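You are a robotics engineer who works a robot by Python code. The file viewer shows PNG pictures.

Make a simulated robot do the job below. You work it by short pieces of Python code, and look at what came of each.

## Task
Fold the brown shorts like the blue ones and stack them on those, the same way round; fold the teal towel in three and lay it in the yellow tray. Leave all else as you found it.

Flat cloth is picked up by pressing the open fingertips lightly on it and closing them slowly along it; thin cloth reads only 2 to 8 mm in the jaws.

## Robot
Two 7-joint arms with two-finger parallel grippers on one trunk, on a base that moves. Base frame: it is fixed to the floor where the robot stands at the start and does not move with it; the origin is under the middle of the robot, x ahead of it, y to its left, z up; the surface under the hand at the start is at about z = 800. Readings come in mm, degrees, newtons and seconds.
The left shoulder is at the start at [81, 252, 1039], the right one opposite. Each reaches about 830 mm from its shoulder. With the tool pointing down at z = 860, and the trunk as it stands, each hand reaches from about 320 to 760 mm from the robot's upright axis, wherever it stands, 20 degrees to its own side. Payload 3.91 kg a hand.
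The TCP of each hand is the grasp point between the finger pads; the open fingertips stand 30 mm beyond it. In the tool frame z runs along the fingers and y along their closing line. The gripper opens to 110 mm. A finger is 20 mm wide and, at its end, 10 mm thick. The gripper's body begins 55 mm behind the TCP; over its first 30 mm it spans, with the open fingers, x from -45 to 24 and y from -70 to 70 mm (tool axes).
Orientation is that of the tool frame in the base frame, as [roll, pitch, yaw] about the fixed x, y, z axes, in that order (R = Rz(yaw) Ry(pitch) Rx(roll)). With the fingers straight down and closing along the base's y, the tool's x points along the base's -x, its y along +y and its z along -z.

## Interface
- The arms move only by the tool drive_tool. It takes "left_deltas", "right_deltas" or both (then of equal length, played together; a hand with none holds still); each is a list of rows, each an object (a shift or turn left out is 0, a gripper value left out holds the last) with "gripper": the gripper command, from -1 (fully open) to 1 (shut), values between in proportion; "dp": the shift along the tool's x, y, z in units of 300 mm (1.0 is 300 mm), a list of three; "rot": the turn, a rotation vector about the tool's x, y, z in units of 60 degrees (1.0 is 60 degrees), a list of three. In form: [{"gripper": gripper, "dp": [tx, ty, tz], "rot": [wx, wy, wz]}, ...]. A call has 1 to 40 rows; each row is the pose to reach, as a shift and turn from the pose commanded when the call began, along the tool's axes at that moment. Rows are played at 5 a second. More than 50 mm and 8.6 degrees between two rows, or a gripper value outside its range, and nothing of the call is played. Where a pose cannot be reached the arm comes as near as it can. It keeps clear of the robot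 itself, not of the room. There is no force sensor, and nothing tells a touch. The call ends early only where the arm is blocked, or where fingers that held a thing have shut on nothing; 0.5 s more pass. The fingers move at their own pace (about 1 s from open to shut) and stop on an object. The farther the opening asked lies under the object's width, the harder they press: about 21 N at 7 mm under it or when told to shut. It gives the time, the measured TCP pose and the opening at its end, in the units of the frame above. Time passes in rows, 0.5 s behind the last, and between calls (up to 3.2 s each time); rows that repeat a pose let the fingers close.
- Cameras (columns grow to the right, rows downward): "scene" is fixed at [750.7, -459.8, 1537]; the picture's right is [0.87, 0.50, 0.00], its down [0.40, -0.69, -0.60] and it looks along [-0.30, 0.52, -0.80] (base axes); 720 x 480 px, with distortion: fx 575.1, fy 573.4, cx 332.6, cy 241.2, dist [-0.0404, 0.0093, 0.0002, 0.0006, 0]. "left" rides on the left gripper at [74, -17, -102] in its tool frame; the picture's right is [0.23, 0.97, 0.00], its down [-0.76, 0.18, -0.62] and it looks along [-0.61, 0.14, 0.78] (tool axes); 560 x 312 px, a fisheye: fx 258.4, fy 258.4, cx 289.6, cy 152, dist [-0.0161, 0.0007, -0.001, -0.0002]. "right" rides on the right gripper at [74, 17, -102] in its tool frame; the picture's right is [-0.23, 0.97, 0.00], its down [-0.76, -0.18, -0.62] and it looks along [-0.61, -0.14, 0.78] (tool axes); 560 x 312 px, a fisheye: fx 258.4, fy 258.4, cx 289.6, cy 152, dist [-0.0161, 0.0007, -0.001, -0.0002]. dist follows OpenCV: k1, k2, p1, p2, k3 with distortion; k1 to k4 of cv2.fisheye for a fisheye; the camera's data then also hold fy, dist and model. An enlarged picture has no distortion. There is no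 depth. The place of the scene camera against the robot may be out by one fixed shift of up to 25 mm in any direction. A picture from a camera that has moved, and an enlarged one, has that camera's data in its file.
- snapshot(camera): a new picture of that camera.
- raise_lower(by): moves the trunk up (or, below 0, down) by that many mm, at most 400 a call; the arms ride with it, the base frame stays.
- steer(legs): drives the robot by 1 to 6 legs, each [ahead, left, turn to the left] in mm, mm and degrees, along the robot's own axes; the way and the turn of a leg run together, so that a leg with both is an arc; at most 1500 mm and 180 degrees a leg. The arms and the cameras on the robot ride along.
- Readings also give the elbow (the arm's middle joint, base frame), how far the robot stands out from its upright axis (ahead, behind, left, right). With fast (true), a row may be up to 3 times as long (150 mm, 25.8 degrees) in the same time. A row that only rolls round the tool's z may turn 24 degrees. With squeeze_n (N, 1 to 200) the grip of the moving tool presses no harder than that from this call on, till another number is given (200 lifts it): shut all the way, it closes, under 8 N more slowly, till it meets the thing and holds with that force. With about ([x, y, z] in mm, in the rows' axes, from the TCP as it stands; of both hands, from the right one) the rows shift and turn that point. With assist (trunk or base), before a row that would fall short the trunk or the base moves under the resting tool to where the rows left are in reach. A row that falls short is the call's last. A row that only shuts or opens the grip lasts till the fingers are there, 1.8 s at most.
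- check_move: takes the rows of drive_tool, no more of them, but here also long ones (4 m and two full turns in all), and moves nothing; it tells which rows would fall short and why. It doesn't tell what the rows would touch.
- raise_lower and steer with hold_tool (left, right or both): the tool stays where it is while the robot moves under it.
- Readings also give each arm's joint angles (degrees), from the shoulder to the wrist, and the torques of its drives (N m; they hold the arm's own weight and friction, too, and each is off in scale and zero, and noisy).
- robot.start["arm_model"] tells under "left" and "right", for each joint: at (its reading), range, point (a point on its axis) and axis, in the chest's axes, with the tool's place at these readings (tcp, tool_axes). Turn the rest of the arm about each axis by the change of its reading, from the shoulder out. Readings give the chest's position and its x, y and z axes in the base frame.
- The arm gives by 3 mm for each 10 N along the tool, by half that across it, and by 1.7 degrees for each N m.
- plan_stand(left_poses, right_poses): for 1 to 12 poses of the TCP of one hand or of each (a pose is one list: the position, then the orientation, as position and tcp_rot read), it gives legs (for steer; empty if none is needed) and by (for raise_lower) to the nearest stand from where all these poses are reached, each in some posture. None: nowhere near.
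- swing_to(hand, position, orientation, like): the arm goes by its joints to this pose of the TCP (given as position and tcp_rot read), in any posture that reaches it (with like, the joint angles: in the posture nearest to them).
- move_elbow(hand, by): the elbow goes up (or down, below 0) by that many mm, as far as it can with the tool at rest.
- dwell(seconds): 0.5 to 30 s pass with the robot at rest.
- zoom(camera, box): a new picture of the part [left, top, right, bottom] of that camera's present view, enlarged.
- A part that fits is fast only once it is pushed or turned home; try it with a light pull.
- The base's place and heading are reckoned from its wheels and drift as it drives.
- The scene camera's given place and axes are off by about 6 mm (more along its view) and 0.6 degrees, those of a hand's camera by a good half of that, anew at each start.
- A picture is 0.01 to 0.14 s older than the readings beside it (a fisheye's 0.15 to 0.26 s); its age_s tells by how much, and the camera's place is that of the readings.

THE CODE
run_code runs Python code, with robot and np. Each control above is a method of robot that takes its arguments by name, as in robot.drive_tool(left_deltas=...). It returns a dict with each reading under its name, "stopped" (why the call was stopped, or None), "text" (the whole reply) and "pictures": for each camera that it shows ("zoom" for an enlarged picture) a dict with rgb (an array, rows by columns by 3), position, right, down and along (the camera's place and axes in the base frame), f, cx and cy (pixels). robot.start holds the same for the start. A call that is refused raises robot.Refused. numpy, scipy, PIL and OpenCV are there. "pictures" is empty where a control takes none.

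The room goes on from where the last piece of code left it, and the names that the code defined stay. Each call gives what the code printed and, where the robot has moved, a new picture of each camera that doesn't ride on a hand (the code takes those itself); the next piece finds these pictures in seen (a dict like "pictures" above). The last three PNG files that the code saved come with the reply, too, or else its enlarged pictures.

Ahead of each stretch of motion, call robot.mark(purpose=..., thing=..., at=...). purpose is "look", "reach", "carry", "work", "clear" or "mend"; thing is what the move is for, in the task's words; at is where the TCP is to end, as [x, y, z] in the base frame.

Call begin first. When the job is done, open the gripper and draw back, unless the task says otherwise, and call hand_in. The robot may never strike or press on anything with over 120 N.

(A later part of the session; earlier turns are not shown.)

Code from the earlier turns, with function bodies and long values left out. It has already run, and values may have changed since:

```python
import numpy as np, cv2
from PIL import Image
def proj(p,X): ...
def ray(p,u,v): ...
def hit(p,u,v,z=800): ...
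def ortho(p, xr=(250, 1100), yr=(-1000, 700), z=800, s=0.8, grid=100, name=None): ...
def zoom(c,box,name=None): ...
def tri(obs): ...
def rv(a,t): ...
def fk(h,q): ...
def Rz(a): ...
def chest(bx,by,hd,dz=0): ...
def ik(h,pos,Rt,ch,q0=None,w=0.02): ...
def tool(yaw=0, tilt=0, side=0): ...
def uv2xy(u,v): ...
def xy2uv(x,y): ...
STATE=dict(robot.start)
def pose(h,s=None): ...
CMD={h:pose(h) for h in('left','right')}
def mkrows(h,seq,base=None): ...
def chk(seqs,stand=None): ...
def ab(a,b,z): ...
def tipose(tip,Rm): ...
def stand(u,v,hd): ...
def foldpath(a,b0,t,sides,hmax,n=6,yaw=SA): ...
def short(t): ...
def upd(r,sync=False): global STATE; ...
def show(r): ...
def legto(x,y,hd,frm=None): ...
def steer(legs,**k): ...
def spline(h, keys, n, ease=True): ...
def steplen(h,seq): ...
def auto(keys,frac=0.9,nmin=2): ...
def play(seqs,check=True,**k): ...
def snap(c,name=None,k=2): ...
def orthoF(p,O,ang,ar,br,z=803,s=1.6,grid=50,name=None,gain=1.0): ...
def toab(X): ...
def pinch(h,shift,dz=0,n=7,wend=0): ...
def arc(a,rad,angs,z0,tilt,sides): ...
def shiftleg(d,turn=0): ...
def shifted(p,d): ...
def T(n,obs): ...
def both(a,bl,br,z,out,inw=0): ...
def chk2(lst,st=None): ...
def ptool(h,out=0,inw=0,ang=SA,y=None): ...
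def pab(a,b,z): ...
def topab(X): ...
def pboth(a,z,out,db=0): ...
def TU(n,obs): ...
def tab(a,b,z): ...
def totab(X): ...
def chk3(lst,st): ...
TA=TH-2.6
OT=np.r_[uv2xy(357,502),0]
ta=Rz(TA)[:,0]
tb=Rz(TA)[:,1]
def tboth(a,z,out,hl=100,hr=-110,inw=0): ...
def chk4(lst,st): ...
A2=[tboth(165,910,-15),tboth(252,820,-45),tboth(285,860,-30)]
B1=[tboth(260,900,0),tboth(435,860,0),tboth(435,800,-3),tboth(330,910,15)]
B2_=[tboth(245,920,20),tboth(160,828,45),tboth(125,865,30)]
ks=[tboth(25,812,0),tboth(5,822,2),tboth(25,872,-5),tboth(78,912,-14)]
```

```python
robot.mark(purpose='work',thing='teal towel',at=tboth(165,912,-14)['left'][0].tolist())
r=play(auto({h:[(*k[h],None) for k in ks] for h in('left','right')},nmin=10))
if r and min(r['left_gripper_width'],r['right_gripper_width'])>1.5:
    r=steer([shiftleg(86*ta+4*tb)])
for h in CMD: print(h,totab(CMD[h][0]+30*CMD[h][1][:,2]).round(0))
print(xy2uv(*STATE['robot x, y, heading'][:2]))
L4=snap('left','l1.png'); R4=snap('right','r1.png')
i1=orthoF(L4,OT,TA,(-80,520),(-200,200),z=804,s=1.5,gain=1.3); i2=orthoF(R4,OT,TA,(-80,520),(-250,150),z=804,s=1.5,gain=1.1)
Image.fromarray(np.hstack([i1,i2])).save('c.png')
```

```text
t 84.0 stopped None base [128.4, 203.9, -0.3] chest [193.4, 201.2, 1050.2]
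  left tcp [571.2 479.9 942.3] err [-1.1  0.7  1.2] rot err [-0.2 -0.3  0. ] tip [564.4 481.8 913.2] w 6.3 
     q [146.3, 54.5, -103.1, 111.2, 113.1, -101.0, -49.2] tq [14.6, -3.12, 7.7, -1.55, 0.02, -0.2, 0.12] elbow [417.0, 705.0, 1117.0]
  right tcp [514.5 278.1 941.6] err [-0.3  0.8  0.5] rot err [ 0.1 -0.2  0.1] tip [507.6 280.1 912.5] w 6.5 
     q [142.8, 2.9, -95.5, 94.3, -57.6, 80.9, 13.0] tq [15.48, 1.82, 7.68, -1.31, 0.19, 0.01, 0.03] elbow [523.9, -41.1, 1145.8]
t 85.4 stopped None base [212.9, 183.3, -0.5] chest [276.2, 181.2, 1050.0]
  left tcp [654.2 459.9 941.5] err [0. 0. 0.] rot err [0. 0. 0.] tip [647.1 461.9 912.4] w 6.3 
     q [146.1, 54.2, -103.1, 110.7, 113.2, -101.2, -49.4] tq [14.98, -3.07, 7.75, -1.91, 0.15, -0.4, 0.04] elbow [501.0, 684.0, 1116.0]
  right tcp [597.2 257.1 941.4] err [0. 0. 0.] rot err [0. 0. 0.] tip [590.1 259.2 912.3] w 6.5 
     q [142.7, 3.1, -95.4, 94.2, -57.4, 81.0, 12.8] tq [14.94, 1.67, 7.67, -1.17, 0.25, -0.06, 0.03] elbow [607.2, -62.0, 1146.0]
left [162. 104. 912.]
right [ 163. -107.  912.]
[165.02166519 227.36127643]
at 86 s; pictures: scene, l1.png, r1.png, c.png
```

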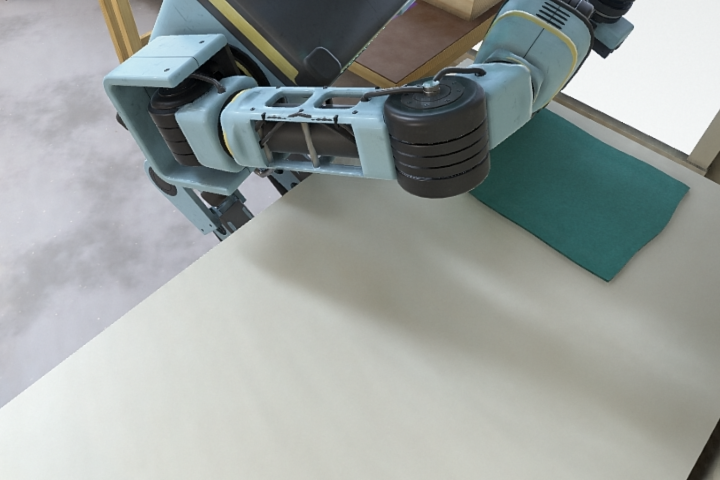

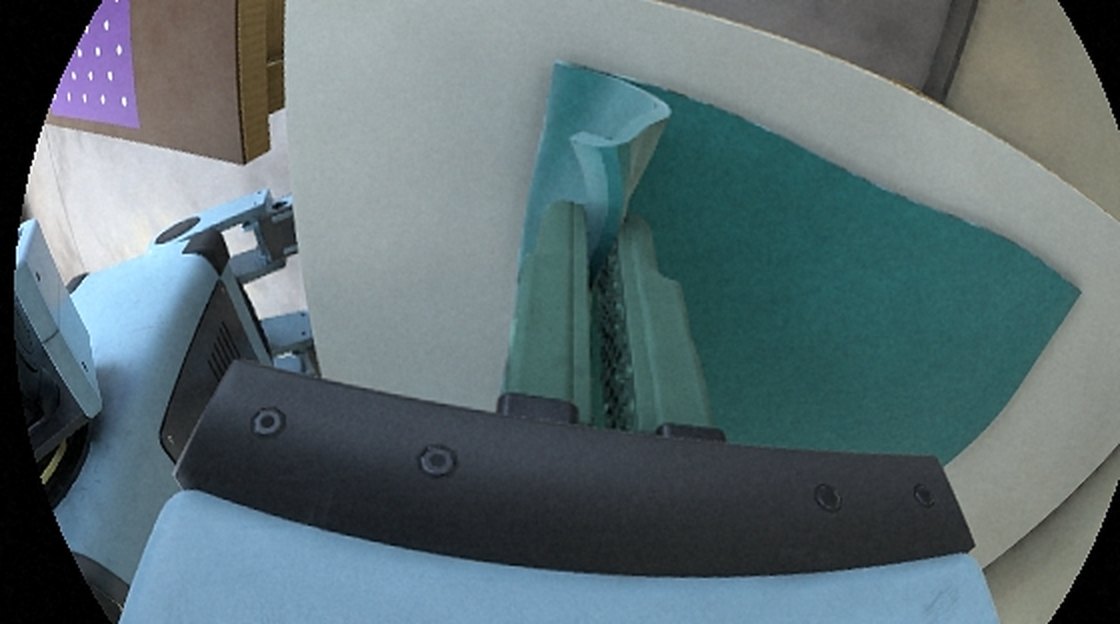

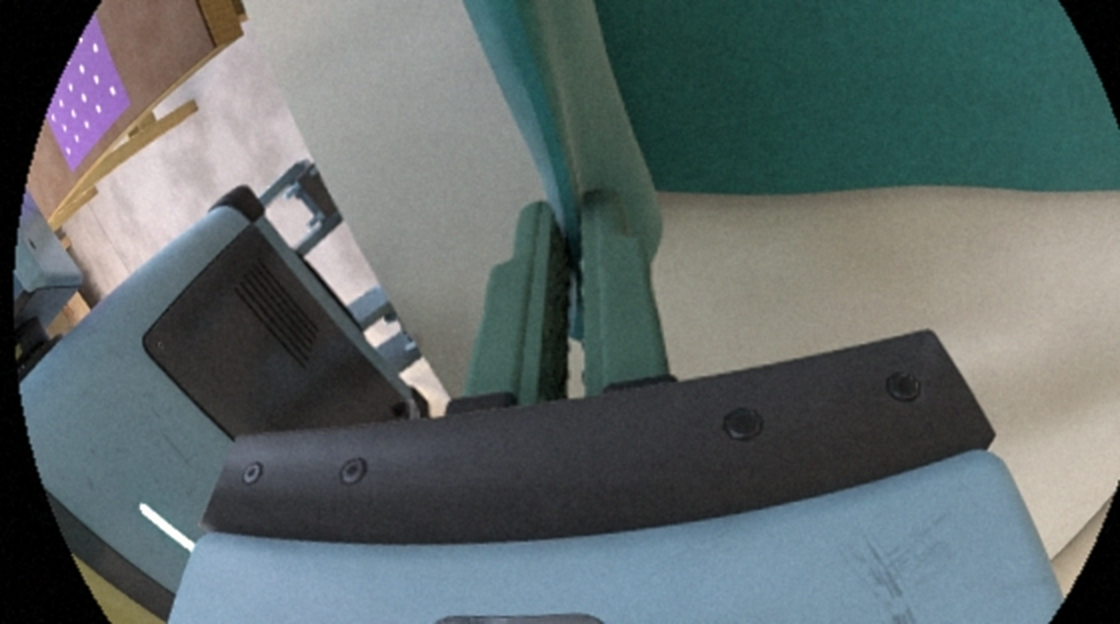

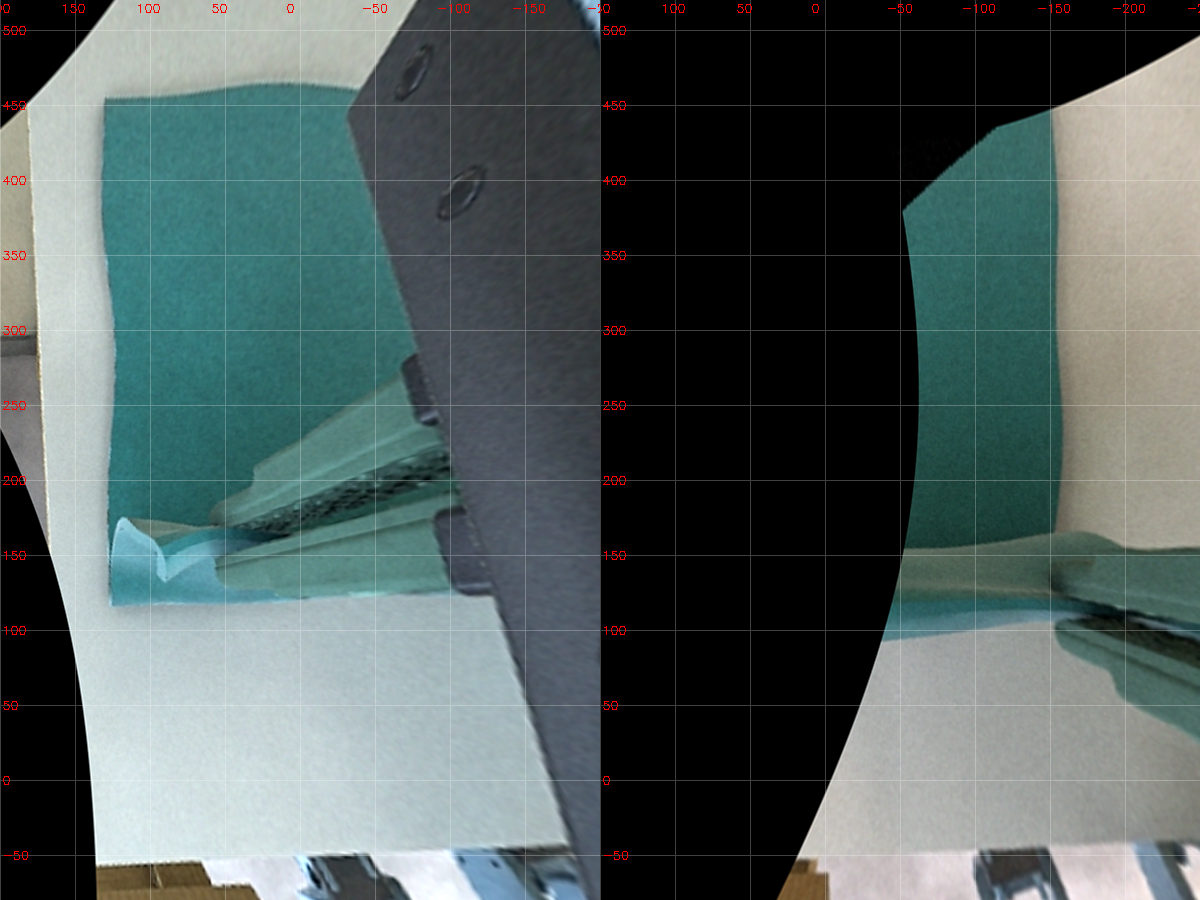

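```python
def tboth(a,z,out,hl=93,hr=-117,inw=0): return {h:tipose(tab(a,b_,z),ptool(h,out,inw,TA)) for h,b_ in(('left',hl),('right',hr))}
ks=[tboth(220,878,-32),tboth(260,821,-48)]
print(chk2(ks+[tboth(300,850,-45)]))
robot.mark(purpose='work',thing='teal towel',at=ks[-1]['left'][0].tolist())
r=play(auto({h:[(*k[h],None) for k in ks] for h in('left','right')},nmin=9))
L4=snap('left','l1.png'); R4=snap('right','r1.png')
i1=orthoF(L4,OT,TA,(50,500),(-200,200),z=808,s=1.5,gain=1.3); i2=orthoF(R4,OT,TA,(50,500),(-250,150),z=808,s=1.5,gain=1.1)
Image.fromarray(np.hstack([i1,i2])).save('c.png')
```

```text
left hand would fall short: row 3 (row 3: joint 3, 6 at its end (1 is at the shoulder); short by 18.0 mm and 1.0 degrees; no clear posture reaches the last pose from here; it does with the base 100.0 mm ahead and 0.0 to the left; it does with the tool turned by [-4.0, -14.0, 0.0] degrees about the base axes; with assist the robot looks for a place from which the rows are in reach)
t 88.3 stopped None base [213.2, 183.2, -0.5] chest [276.2, 181.1, 1050.0]
  left tcp [760.3 417.5 841.3] err [ 0.4 -1.   0.2] rot err [ 0.1 -0.1 -0.1] tip [738.9 423.7 821.2] w 6.3 
     q [132.2, 13.5, -130.9, 49.1, 132.2, -115.2, -79.4] tq [22.52, 0.44, 4.89, -3.05, -0.02, -0.73, 0.12] elbow [624.2, 484.9, 1069.1]
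  right tcp [702.2 217.2 841.7] err [-0.2  0.7  0.6] rot err [-0.2 -0.3  0.1] tip [680.8 223.2 821.5] w 6.5 
     q [119.0, -1.1, -96.0, 49.9, -45.9, 101.8, -21.7] tq [20.06, -0.74, 6.18, 1.18, 0.66, 0.24, 0.07] elbow [621.1, -38.2, 1009.0]
at 88 s; pictures: scene, l1.png, r1.png, c.png
```

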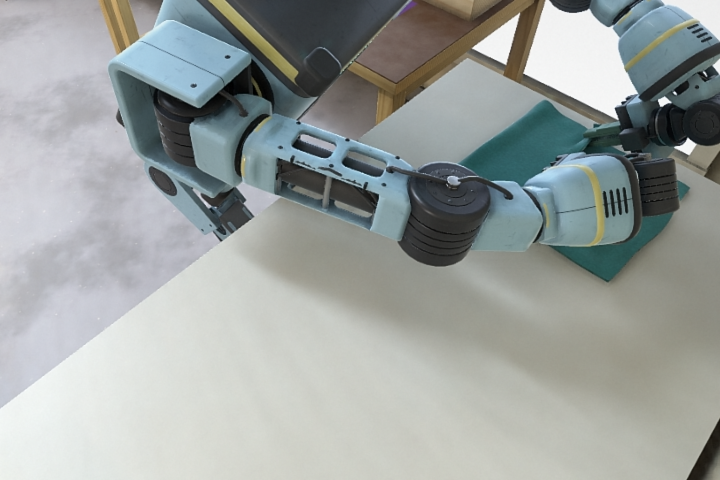

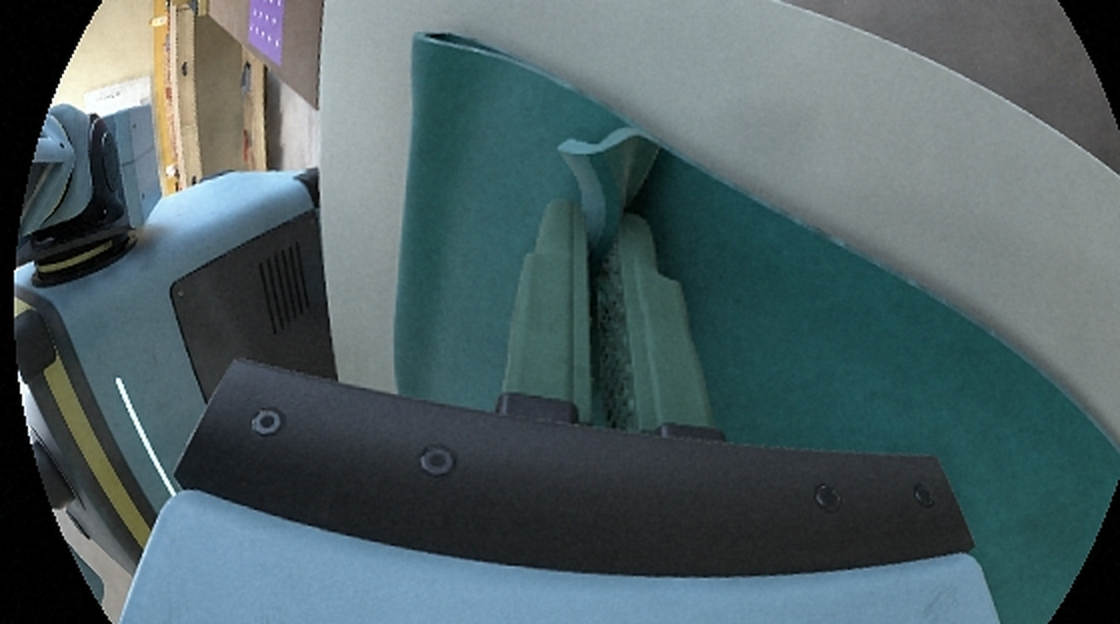

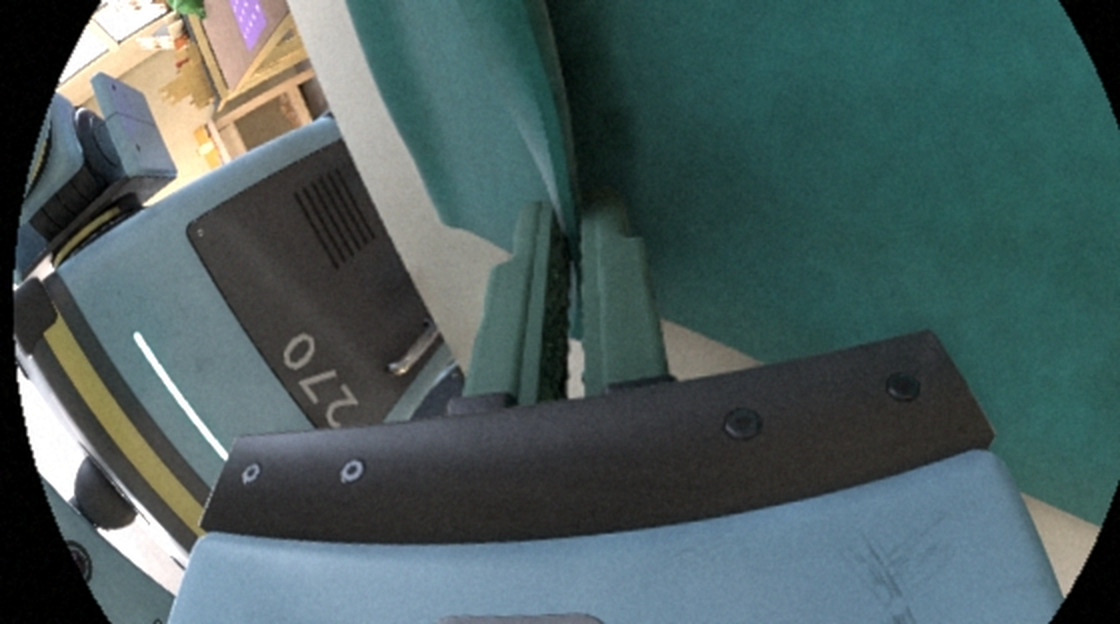

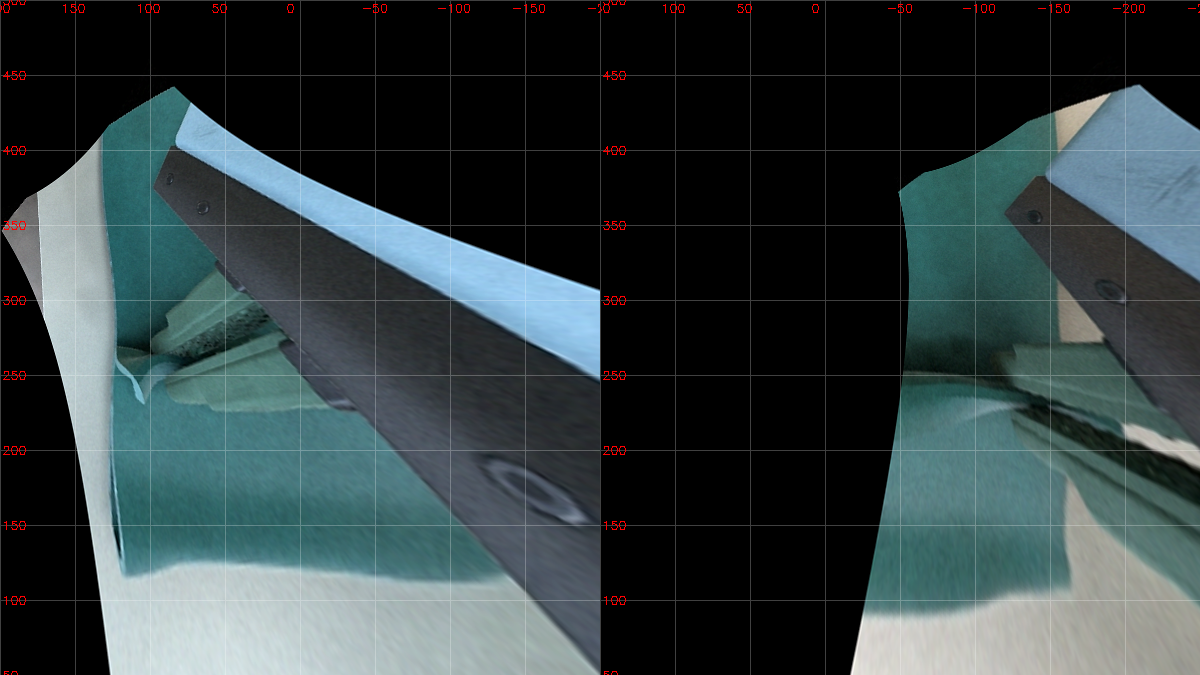

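```python
way=[(260,823,-48,20),(260,824,-47,22),(270,823,-41,22),(284,821,-34,22),(300,821,-27,22),(320,827,-20,24),(348,842,-13,32),(382,856,-7,42),(415,864,-3,50),(436,866,-3,52),(442,865,-3,52)]
seqs={h:[(*tboth(a_,z_,o_,hl=94,hr=-115)[h],w_) for a_,z_,o_,w_ in way] for h in('left','right')}
print([steplen(h,s) for h,s in seqs.items()], chk2([tboth(a_,z_,o_,hl=94,hr=-115) for a_,z_,o_,w_ in way]+[tboth(443,800,-3,hl=94,hr=-115)]))
```

```text
[np.float64(0.8139534883720938), np.float64(0.8139534883720938)] every row is in reach
at 88 s; pictures: scene
```

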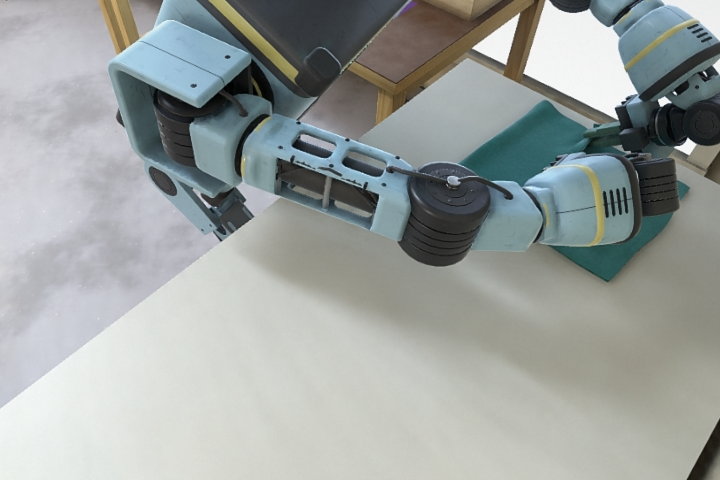

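```python
robot.mark(purpose='reach',thing='teal towel',at=seqs['left'][-1][0].tolist())
r=play(seqs)
L4=snap('left','l1.png'); R4=snap('right','r1.png')
i1=orthoF(L4,OT,TA,(50,520),(-200,200),z=806,s=1.5,gain=1.3); i2=orthoF(R4,OT,TA,(50,520),(-250,150),z=806,s=1.5,gain=1.1)
Image.fromarray(np.hstack([i1,i2])).save('c.png')
```

```text
t 91.3 stopped None base [213.2, 183.2, -0.5] chest [274.5, 181.1, 1058.5]
  left tcp [914.9 375.6 895.2] err [-0.4  0.3  0.2] rot err [-0. -0. -0.] tip [913.4 376.  865.2] w 52.9 
     q [132.7, 7.2, -117.1, 28.4, 117.4, -89.6, -87.3] tq [24.24, 0.74, 3.77, -2.72, 0.02, -0.03, 0.11] elbow [624.8, 444.9, 1089.9]
  right tcp [857.9 174.2 895.5] err [-0.1 -0.1  0.5] rot err [-0.  -0.  -0.1] tip [856.4 174.6 865.5] w 50.5 
     q [131.1, -7.0, -103.7, 34.8, -70.9, 90.0, -34.0] tq [20.58, 0.66, 4.25, -0.88, 0.02, -0.08, 0.05] elbow [614.1, -4.1, 1086.0]
at 91 s; pictures: scene, l1.png, r1.png, c.png
```

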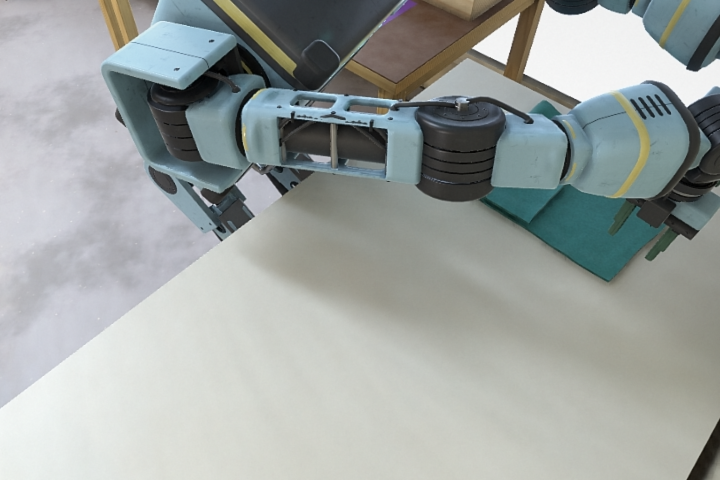

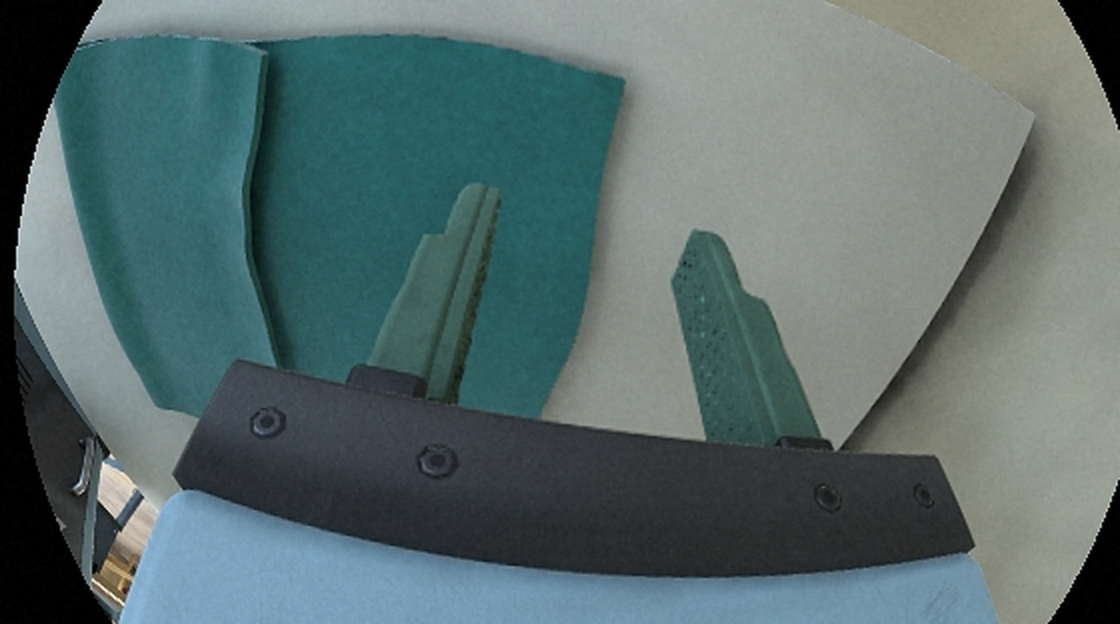

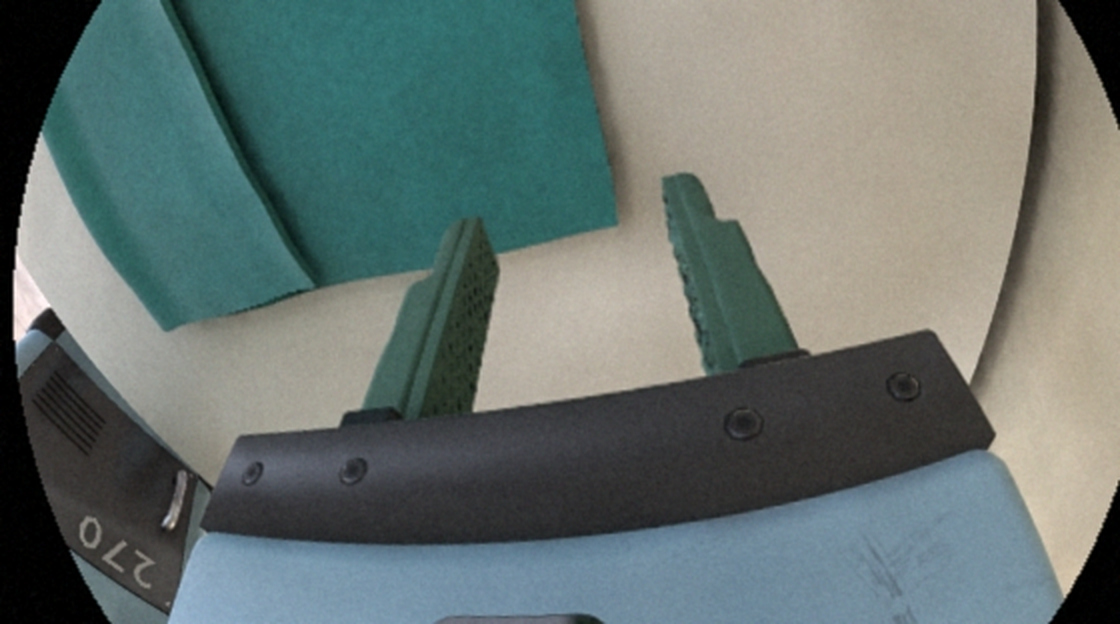

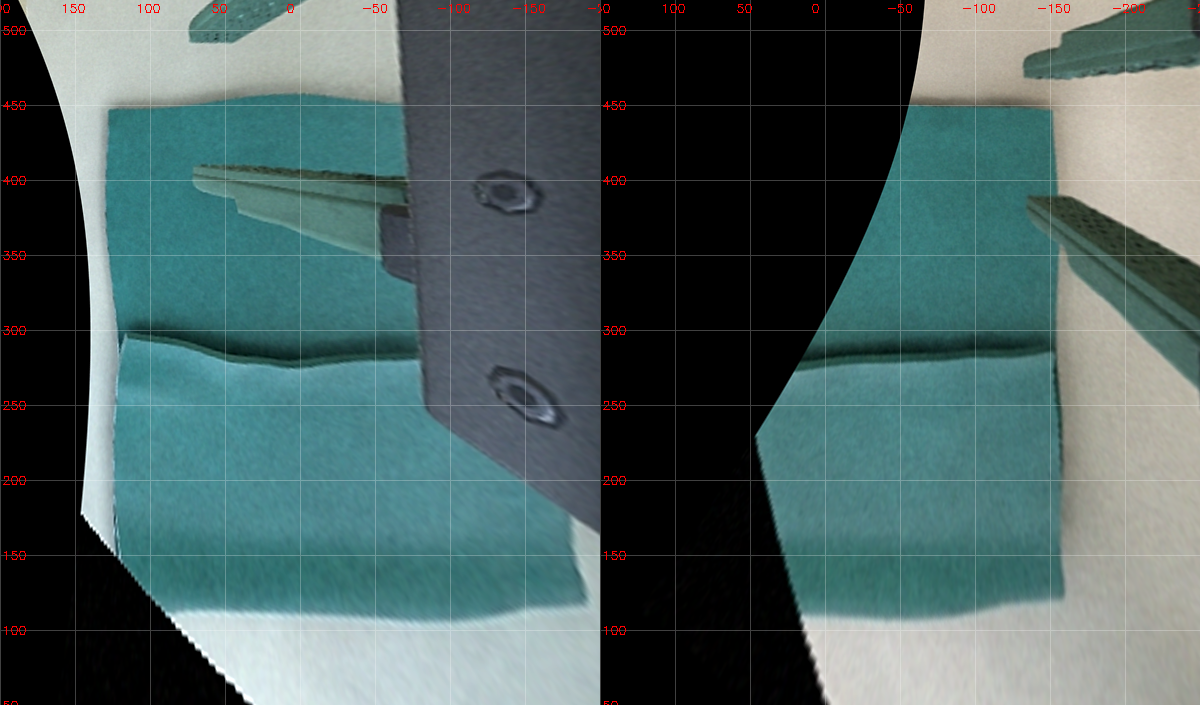

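```python
def tboth(a,z,out,hl=93,hr=-116,inw=0): return {h:tipose(tab(a,b_,z),ptool(h,out,inw,TA)) for h,b_ in(('left',hl),('right',hr))}
g=tboth(437,801,-3)
robot.mark(purpose='reach',thing='teal towel',at=g['left'][0].tolist())
r=play(auto({h:[(*g[h],52)] for h in g},nmin=6))
L4=snap('left','l1.png'); R4=snap('right','r1.png')
```

```text
t 93.0 stopped None base [213.2, 183.2, -0.5] chest [273.8, 181.0, 1058.8]
  left tcp [910.2 376.1 832.5] err [0.  0.4 1.5] rot err [ 0.1 -0.   0.1] tip [908.7 376.6 802.5] w 52.6 
     q [127.7, 9.5, -116.1, 33.3, 114.1, -83.4, -84.6] tq [21.89, 0.14, 3.8, -2.42, 0.08, -0.24, 0.07] elbow [626.2, 458.1, 1061.0]
  right tcp [853.6 174.6 835.8] err [ 0.7 -0.1  4.8] rot err [ 0.1 -0.  -0.2] tip [852.1 175.1 805.8] w 50.5 
     q [126.0, -5.8, -105.3, 38.2, -73.2, 84.3, -32.0] tq [16.36, -0.21, 3.0, 0.04, -0.1, -0.03, 0.03] elbow [618.2, -12.1, 1057.2]
at 93 s; pictures: scene, l1.png, r1.png
```

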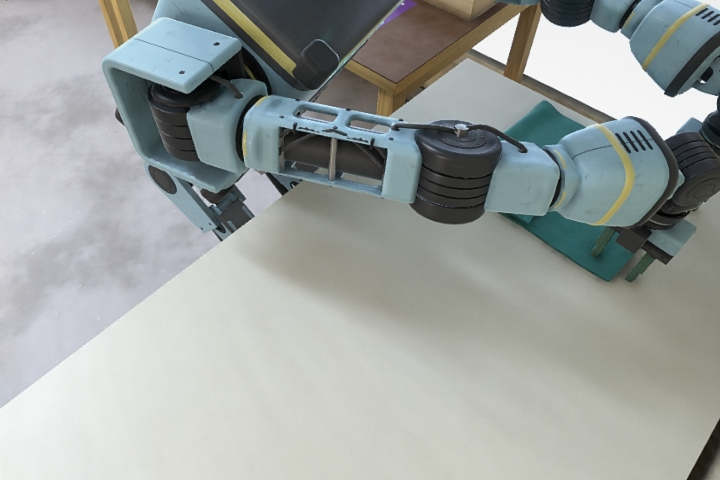

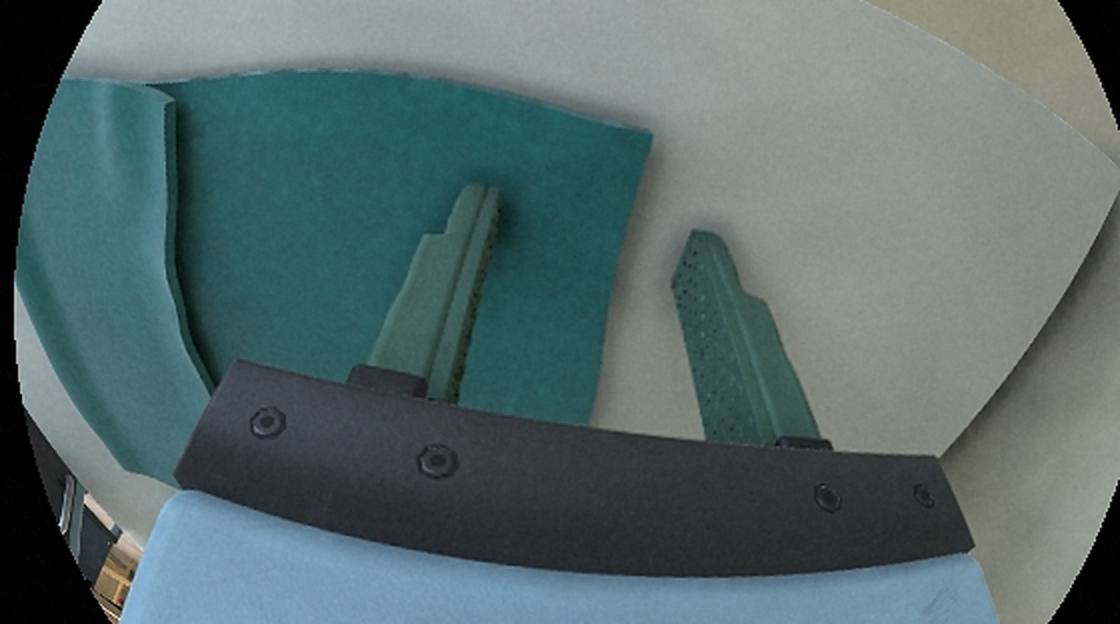

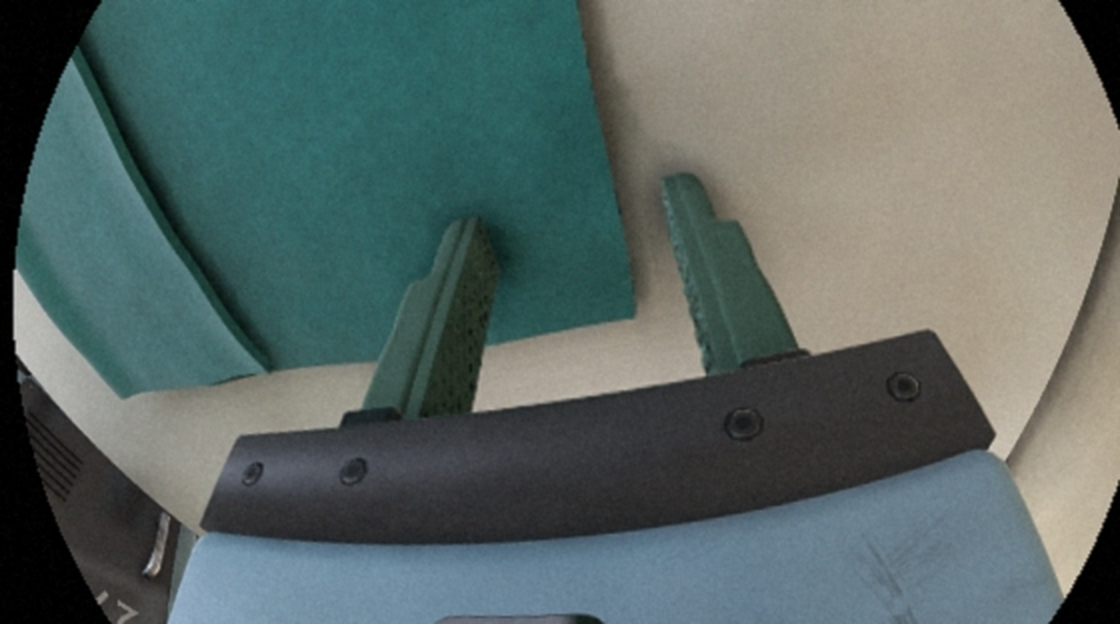

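```python
robot.mark(purpose='work',thing='teal towel',at=tboth(255,908,18)['left'][0].tolist())
r=play({'left':pinch('left',-23*ta,dz=-2),'right':pinch('right',-23*ta)})
L4=snap('left','l0.png')
if r and min(r['left_gripper_width'],r['right_gripper_width'])>3:
    ks=[tboth(402,845,2),tboth(378,885,9),tboth(338,910,18)]
    r=play(auto({h:[(*k[h],None) for k in ks] for h in('left','right')},nmin=8))
    if r and min(r['left_gripper_width'],r['right_gripper_width'])>3:
        r=steer([shiftleg(-85*ta)])
for h in CMD: print(h,totab(CMD[h][0]+30*CMD[h][1][:,2]).round(0))
print(xy2uv(*STATE['robot x, y, heading'][:2]))
L4=snap('left','l1.png'); R4=snap('right','r1.png')
i1=orthoF(L4,OT,TA,(50,520),(-200,200),z=812,s=1.5,gain=1.3); i2=orthoF(R4,OT,TA,(50,520),(-250,150),z=812,s=1.5,gain=1.1)
Image.fromarray(np.hstack([i1,i2])).save('c.png')
```

```text
t 94.7 stopped None base [213.2, 183.2, -0.5] chest [273.7, 180.7, 1057.8]
  left tcp [888.9 380.9 833.2] err [ 0.8 -1.1  4.2] rot err [-0.1 -0.6  0.1] tip [887.7 381.3 803.2] w 6.9 
     q [132.1, 16.3, -119.0, 49.4, 114.8, -78.7, -77.5] tq [18.68, 0.46, 3.88, -1.65, 0.1, -0.57, 0.05] elbow [618.9, 498.1, 1083.1]
  right tcp [832.6 180.  836.8] err [ 1.8 -1.   5.8] rot err [ 0.1 -0.3 -0.1] tip [831.3 180.5 806.8] w 8.4 
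     q [127.7, -1.8, -105.3, 49.6, -73.8, 82.3, -25.1] tq [14.7, -1.03, 3.59, 1.06, 0.46, 0.22, 0.07] elbow [620.7, -35.1, 1064.9]
t 96.9 stopped None base [213.3, 183.2, -0.5] chest [274.9, 180.9, 1058.4]
  left tcp [805.1 405.1 939.1] err [ 0.6 -0.7  0.6] rot err [ 0.1 -0.1  0.2] tip [814.1 402.6 910.6] w 6.1 
     q [150.3, 43.3, -115.1, 99.3, 97.2, -67.1, -51.8] tq [16.94, -2.73, 8.07, -2.5, -0.12, 0.13, -0.01] elbow [533.0, 639.0, 1155.0]
  right tcp [747.4 204.7 938.5] err [ 0.1 -0.1 -0. ] rot err [-0.1  0.2 -0.1] tip [756.2 202.1 909.9] w 4.3 
     q [147.2, 3.8, -106.8, 87.9, -82.9, 78.8, 6.9] tq [16.4, 2.24, 7.3, -2.51, -0.27, 0.1, -0.01] elbow [597.1, -67.1, 1176.0]
t 98.4 stopped None base [131.2, 201.2, -0.4] chest [193.5, 203.4, 1058.5]
  left tcp [724.1 427.1 939.3] err [0. 0. 0.] rot err [0. 0. 0.] tip [733.  424.6 910.8] w 6.1 
     q [150.3, 43.4, -115.2, 99.3, 97.3, -67.1, -51.9] tq [17.63, -2.42, 7.82, -1.8, -0.29, 0.24, 0.08] elbow [453.0, 662.1, 1154.9]
  right tcp [666.5 226.5 939.7] err [0. 0. 0.] rot err [0. 0. 0.] tip [675.4 223.9 911.2] w 4.3 
     q [147.2, 3.8, -106.8, 87.9, -83.0, 78.8, 6.9] tq [17.04, 1.59, 6.92, -1.97, -0.43, 0.02, 0.09] elbow [516.1, -44.9, 1176.1]
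left [255.  92. 911.]
right [ 254. -117.  911.]
[ 81.39506099 225.98611472]
at 99 s; pictures: scene, l1.png, r1.png, c.png
```

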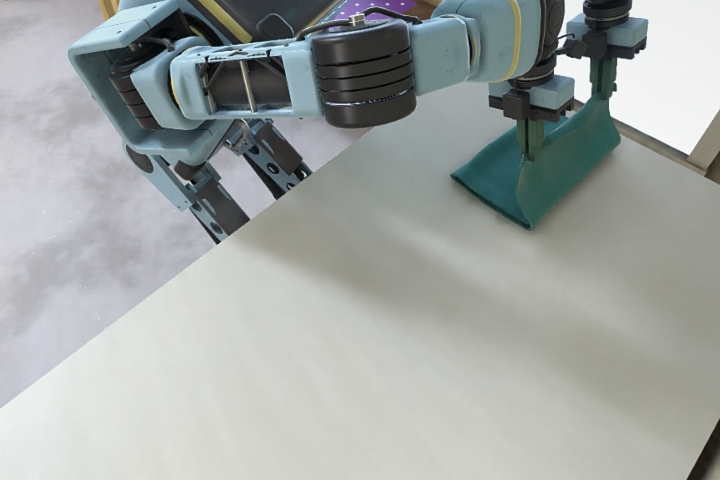

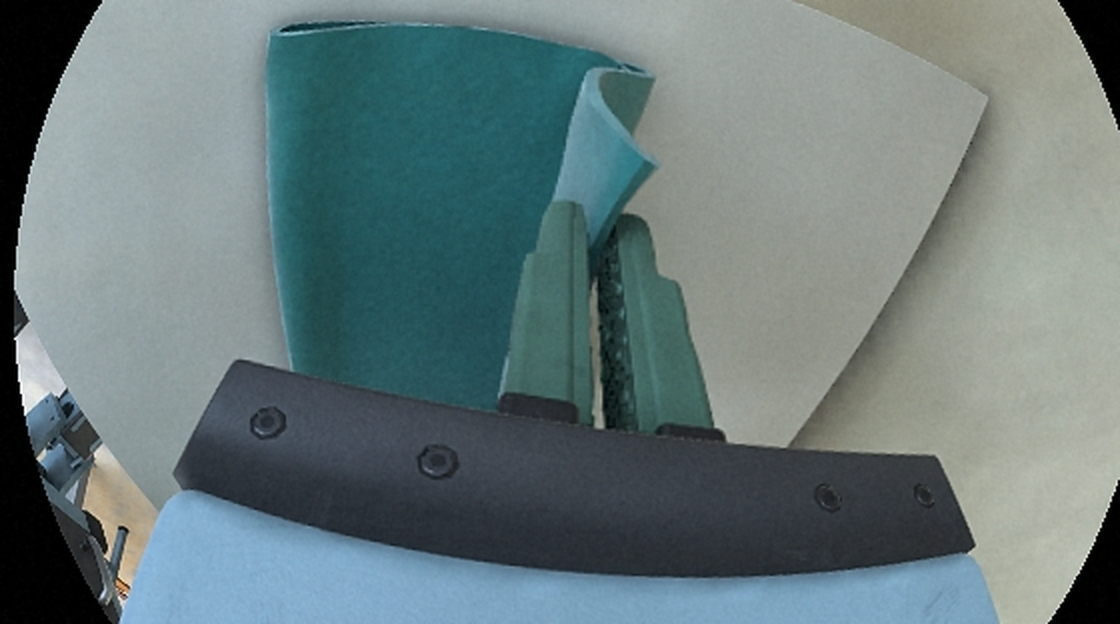

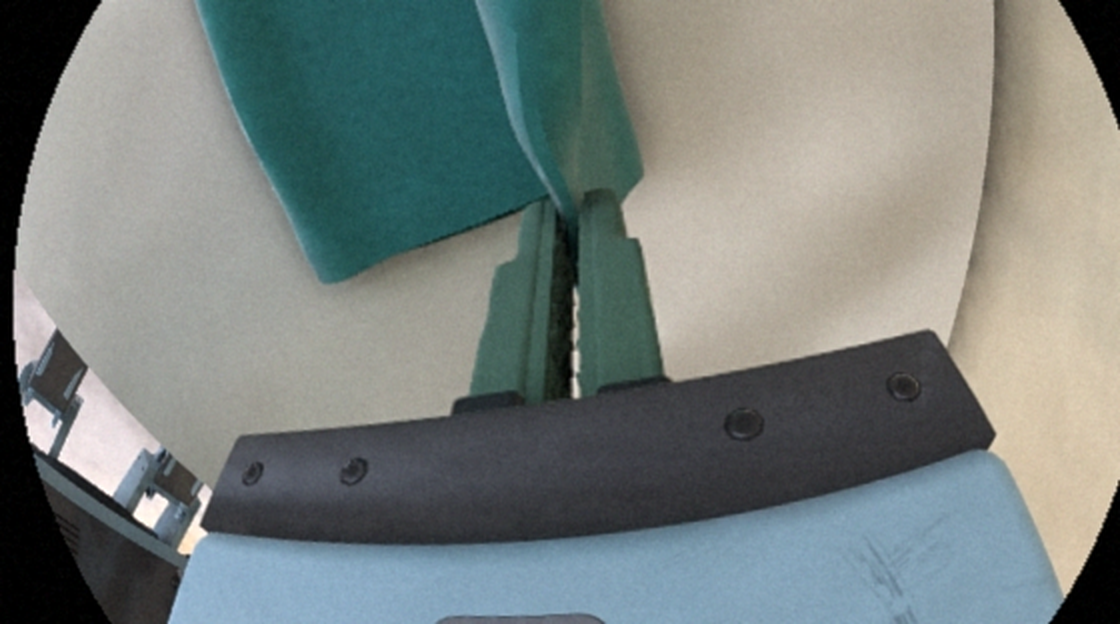

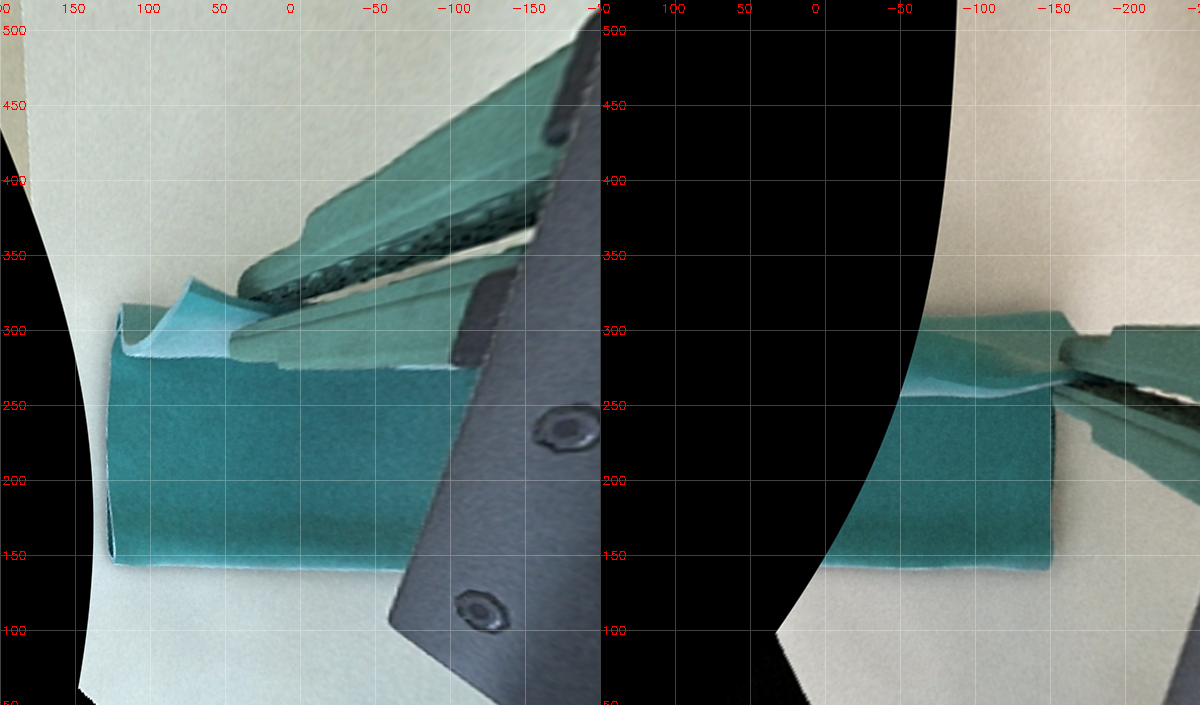

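```python
ks=[tboth(212,880,34,hl=92,hr=-116),tboth(180,830,48,hl=92,hr=-116)]
robot.mark(purpose='work',thing='teal towel',at=ks[-1]['left'][0].tolist())
seqs=auto({h:[(*k[h],None) for k in ks] for h in('left','right')},nmin=8)
way=[(180,832,48,20),(180,834,47,22),(170,834,41,22),(156,833,34,22),(141,832,27,22),(124,838,20,24),(112,858,13,34),(118,888,6,48),(135,908,1,60)]
for h in seqs: seqs[h]+=[(*tboth(a_,z_,o_,hl=92,hr=-116)[h],w_) for a_,z_,o_,w_ in way]
print([steplen(h,s) for h,s in seqs.items()])
r=play(seqs)
L4=snap('left','l1.png'); R4=snap('right','r1.png')
i1=orthoF(L4,OT,TA,(50,400),(-200,200),z=815,s=1.5,gain=1.3); i2=orthoF(R4,OT,TA,(50,400),(-250,150),z=815,s=1.5,gain=1.1)
Image.fromarray(np.hstack([i1,i2])).save('c.png')
```

```text
[np.float64(0.8139534883720938), np.float64(0.8139534883720938)]
t 103.3 stopped None base [130.9, 201.3, -0.4] chest [193.5, 203.4, 1060.0]
  left tcp [617.7 457.4 937.8] err [ 0.3 -0.6 -0.2] rot err [-0.1  0.2 -0. ] tip [618.1 457.2 907.8] w 59.5 
     q [150.6, 52.1, -110.9, 111.6, 105.5, -84.6, -49.5] tq [15.45, -2.93, 7.72, -1.27, -0.13, -0.01, 0.08] elbow [421.1, 698.1, 1145.0]
  right tcp [561.4 257.7 937.7] err [ 0.9 -0.3 -0.3] rot err [0.2 0.3 0. ] tip [561.8 257.6 907.7] w 59.5 
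     q [135.2, 4.7, -89.4, 96.0, -78.5, 90.4, 16.7] tq [16.22, 0.37, 8.19, -0.63, 0.0, 0.07, 0.08] elbow [534.0, -49.9, 1120.0]
at 103 s; pictures: scene, l1.png, r1.png, c.png
```

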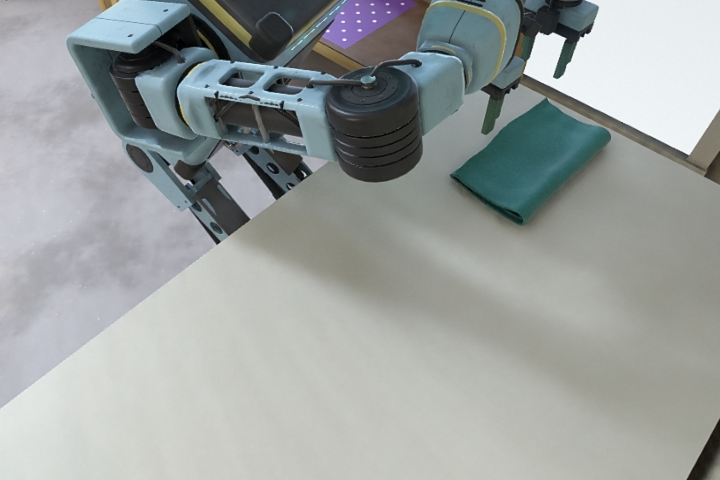

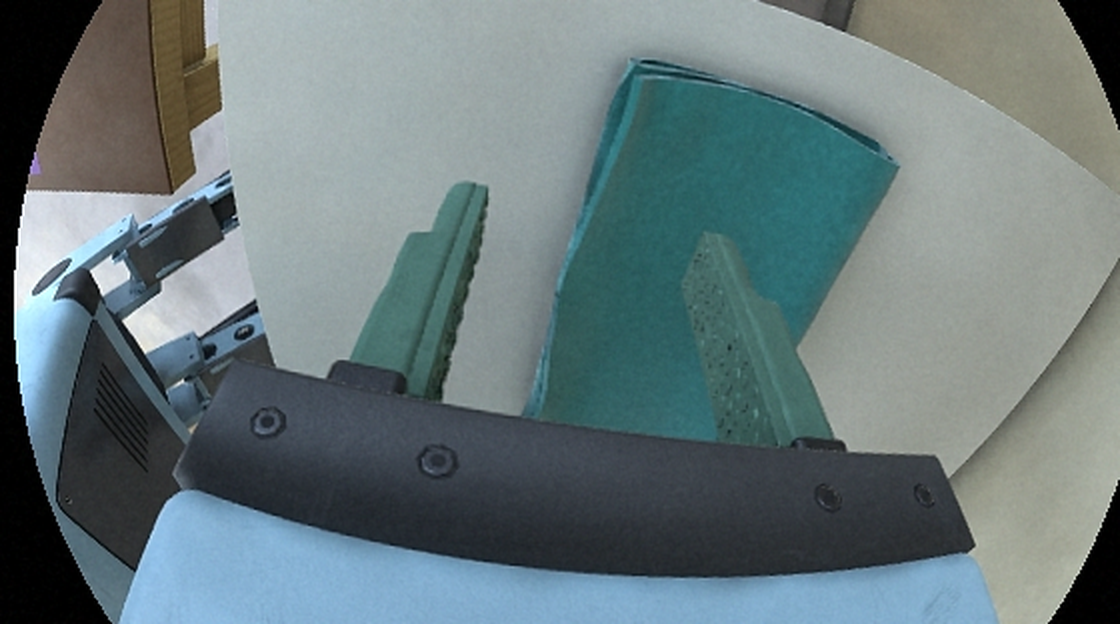

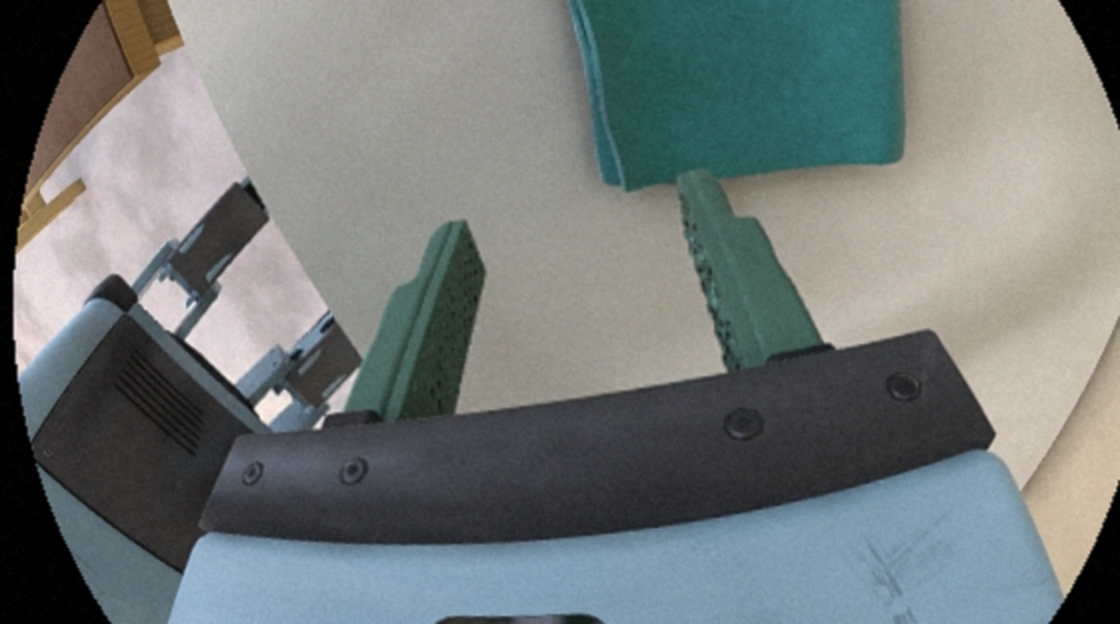

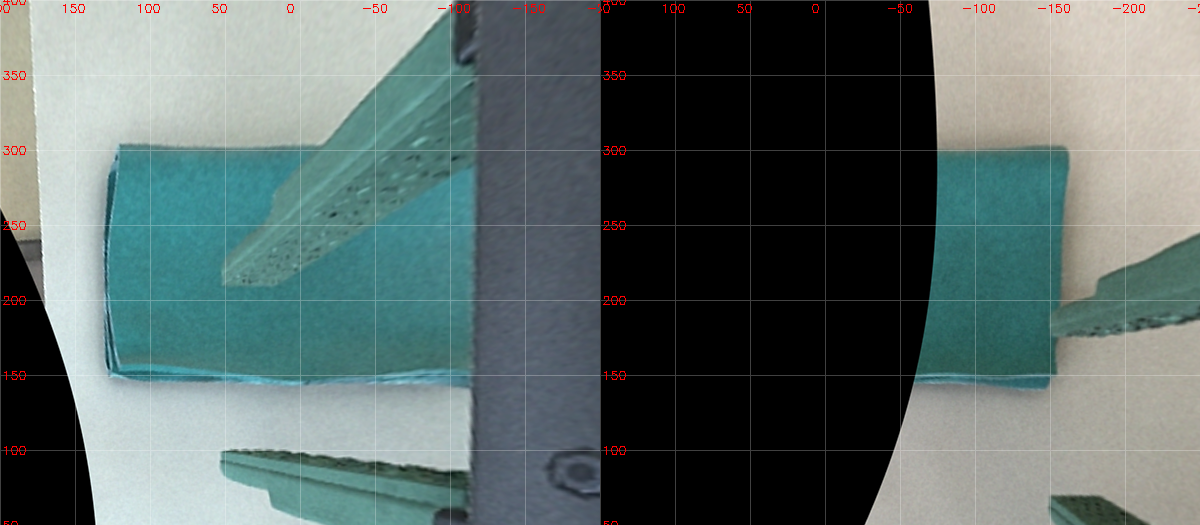

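```python
a=zoom('scene',[430,80,630,240],'a.png')
g=tboth(163,801,5,hl=88,hr=-116)
robot.mark(purpose='reach',thing='teal towel',at=g['left'][0].tolist())
r=play(auto({h:[(*tboth(160,850,4,hl=88,hr=-116)[h],62),(*g[h],62)] for h in g},nmin=7))
L4=snap('left','l1.png'); R4=snap('right','r1.png')
```

```text
t 104.9 stopped None base [130.8, 201.3, -0.4] chest [191.8, 203.0, 1058.2]
  left tcp [641.3 446.6 835.2] err [ 0.  -0.5  4.3] rot err [-0.1 -0.7 -0. ] tip [644.2 445.8 805.3] w 62.5 
     q [140.2, 49.7, -116.0, 111.0, 91.8, -70.3, -46.0] tq [11.02, -2.26, 4.78, 0.17, 0.38, 0.0, 0.08] elbow [445.1, 689.0, 1104.0]
  right tcp [585.3 251.2 837.2] err [-0.1  0.3  6.3] rot err [-0.2 -0.8 -0.2] tip [588.2 250.4 807.4] w 62.7 
     q [127.8, 4.2, -98.5, 96.0, -91.7, 83.1, 17.3] tq [10.48, -1.52, 3.45, 0.78, 0.38, -0.79, 0.02] elbow [541.0, -46.9, 1070.0]
at 105 s; pictures: scene, a.png, l1.png, r1.png
```

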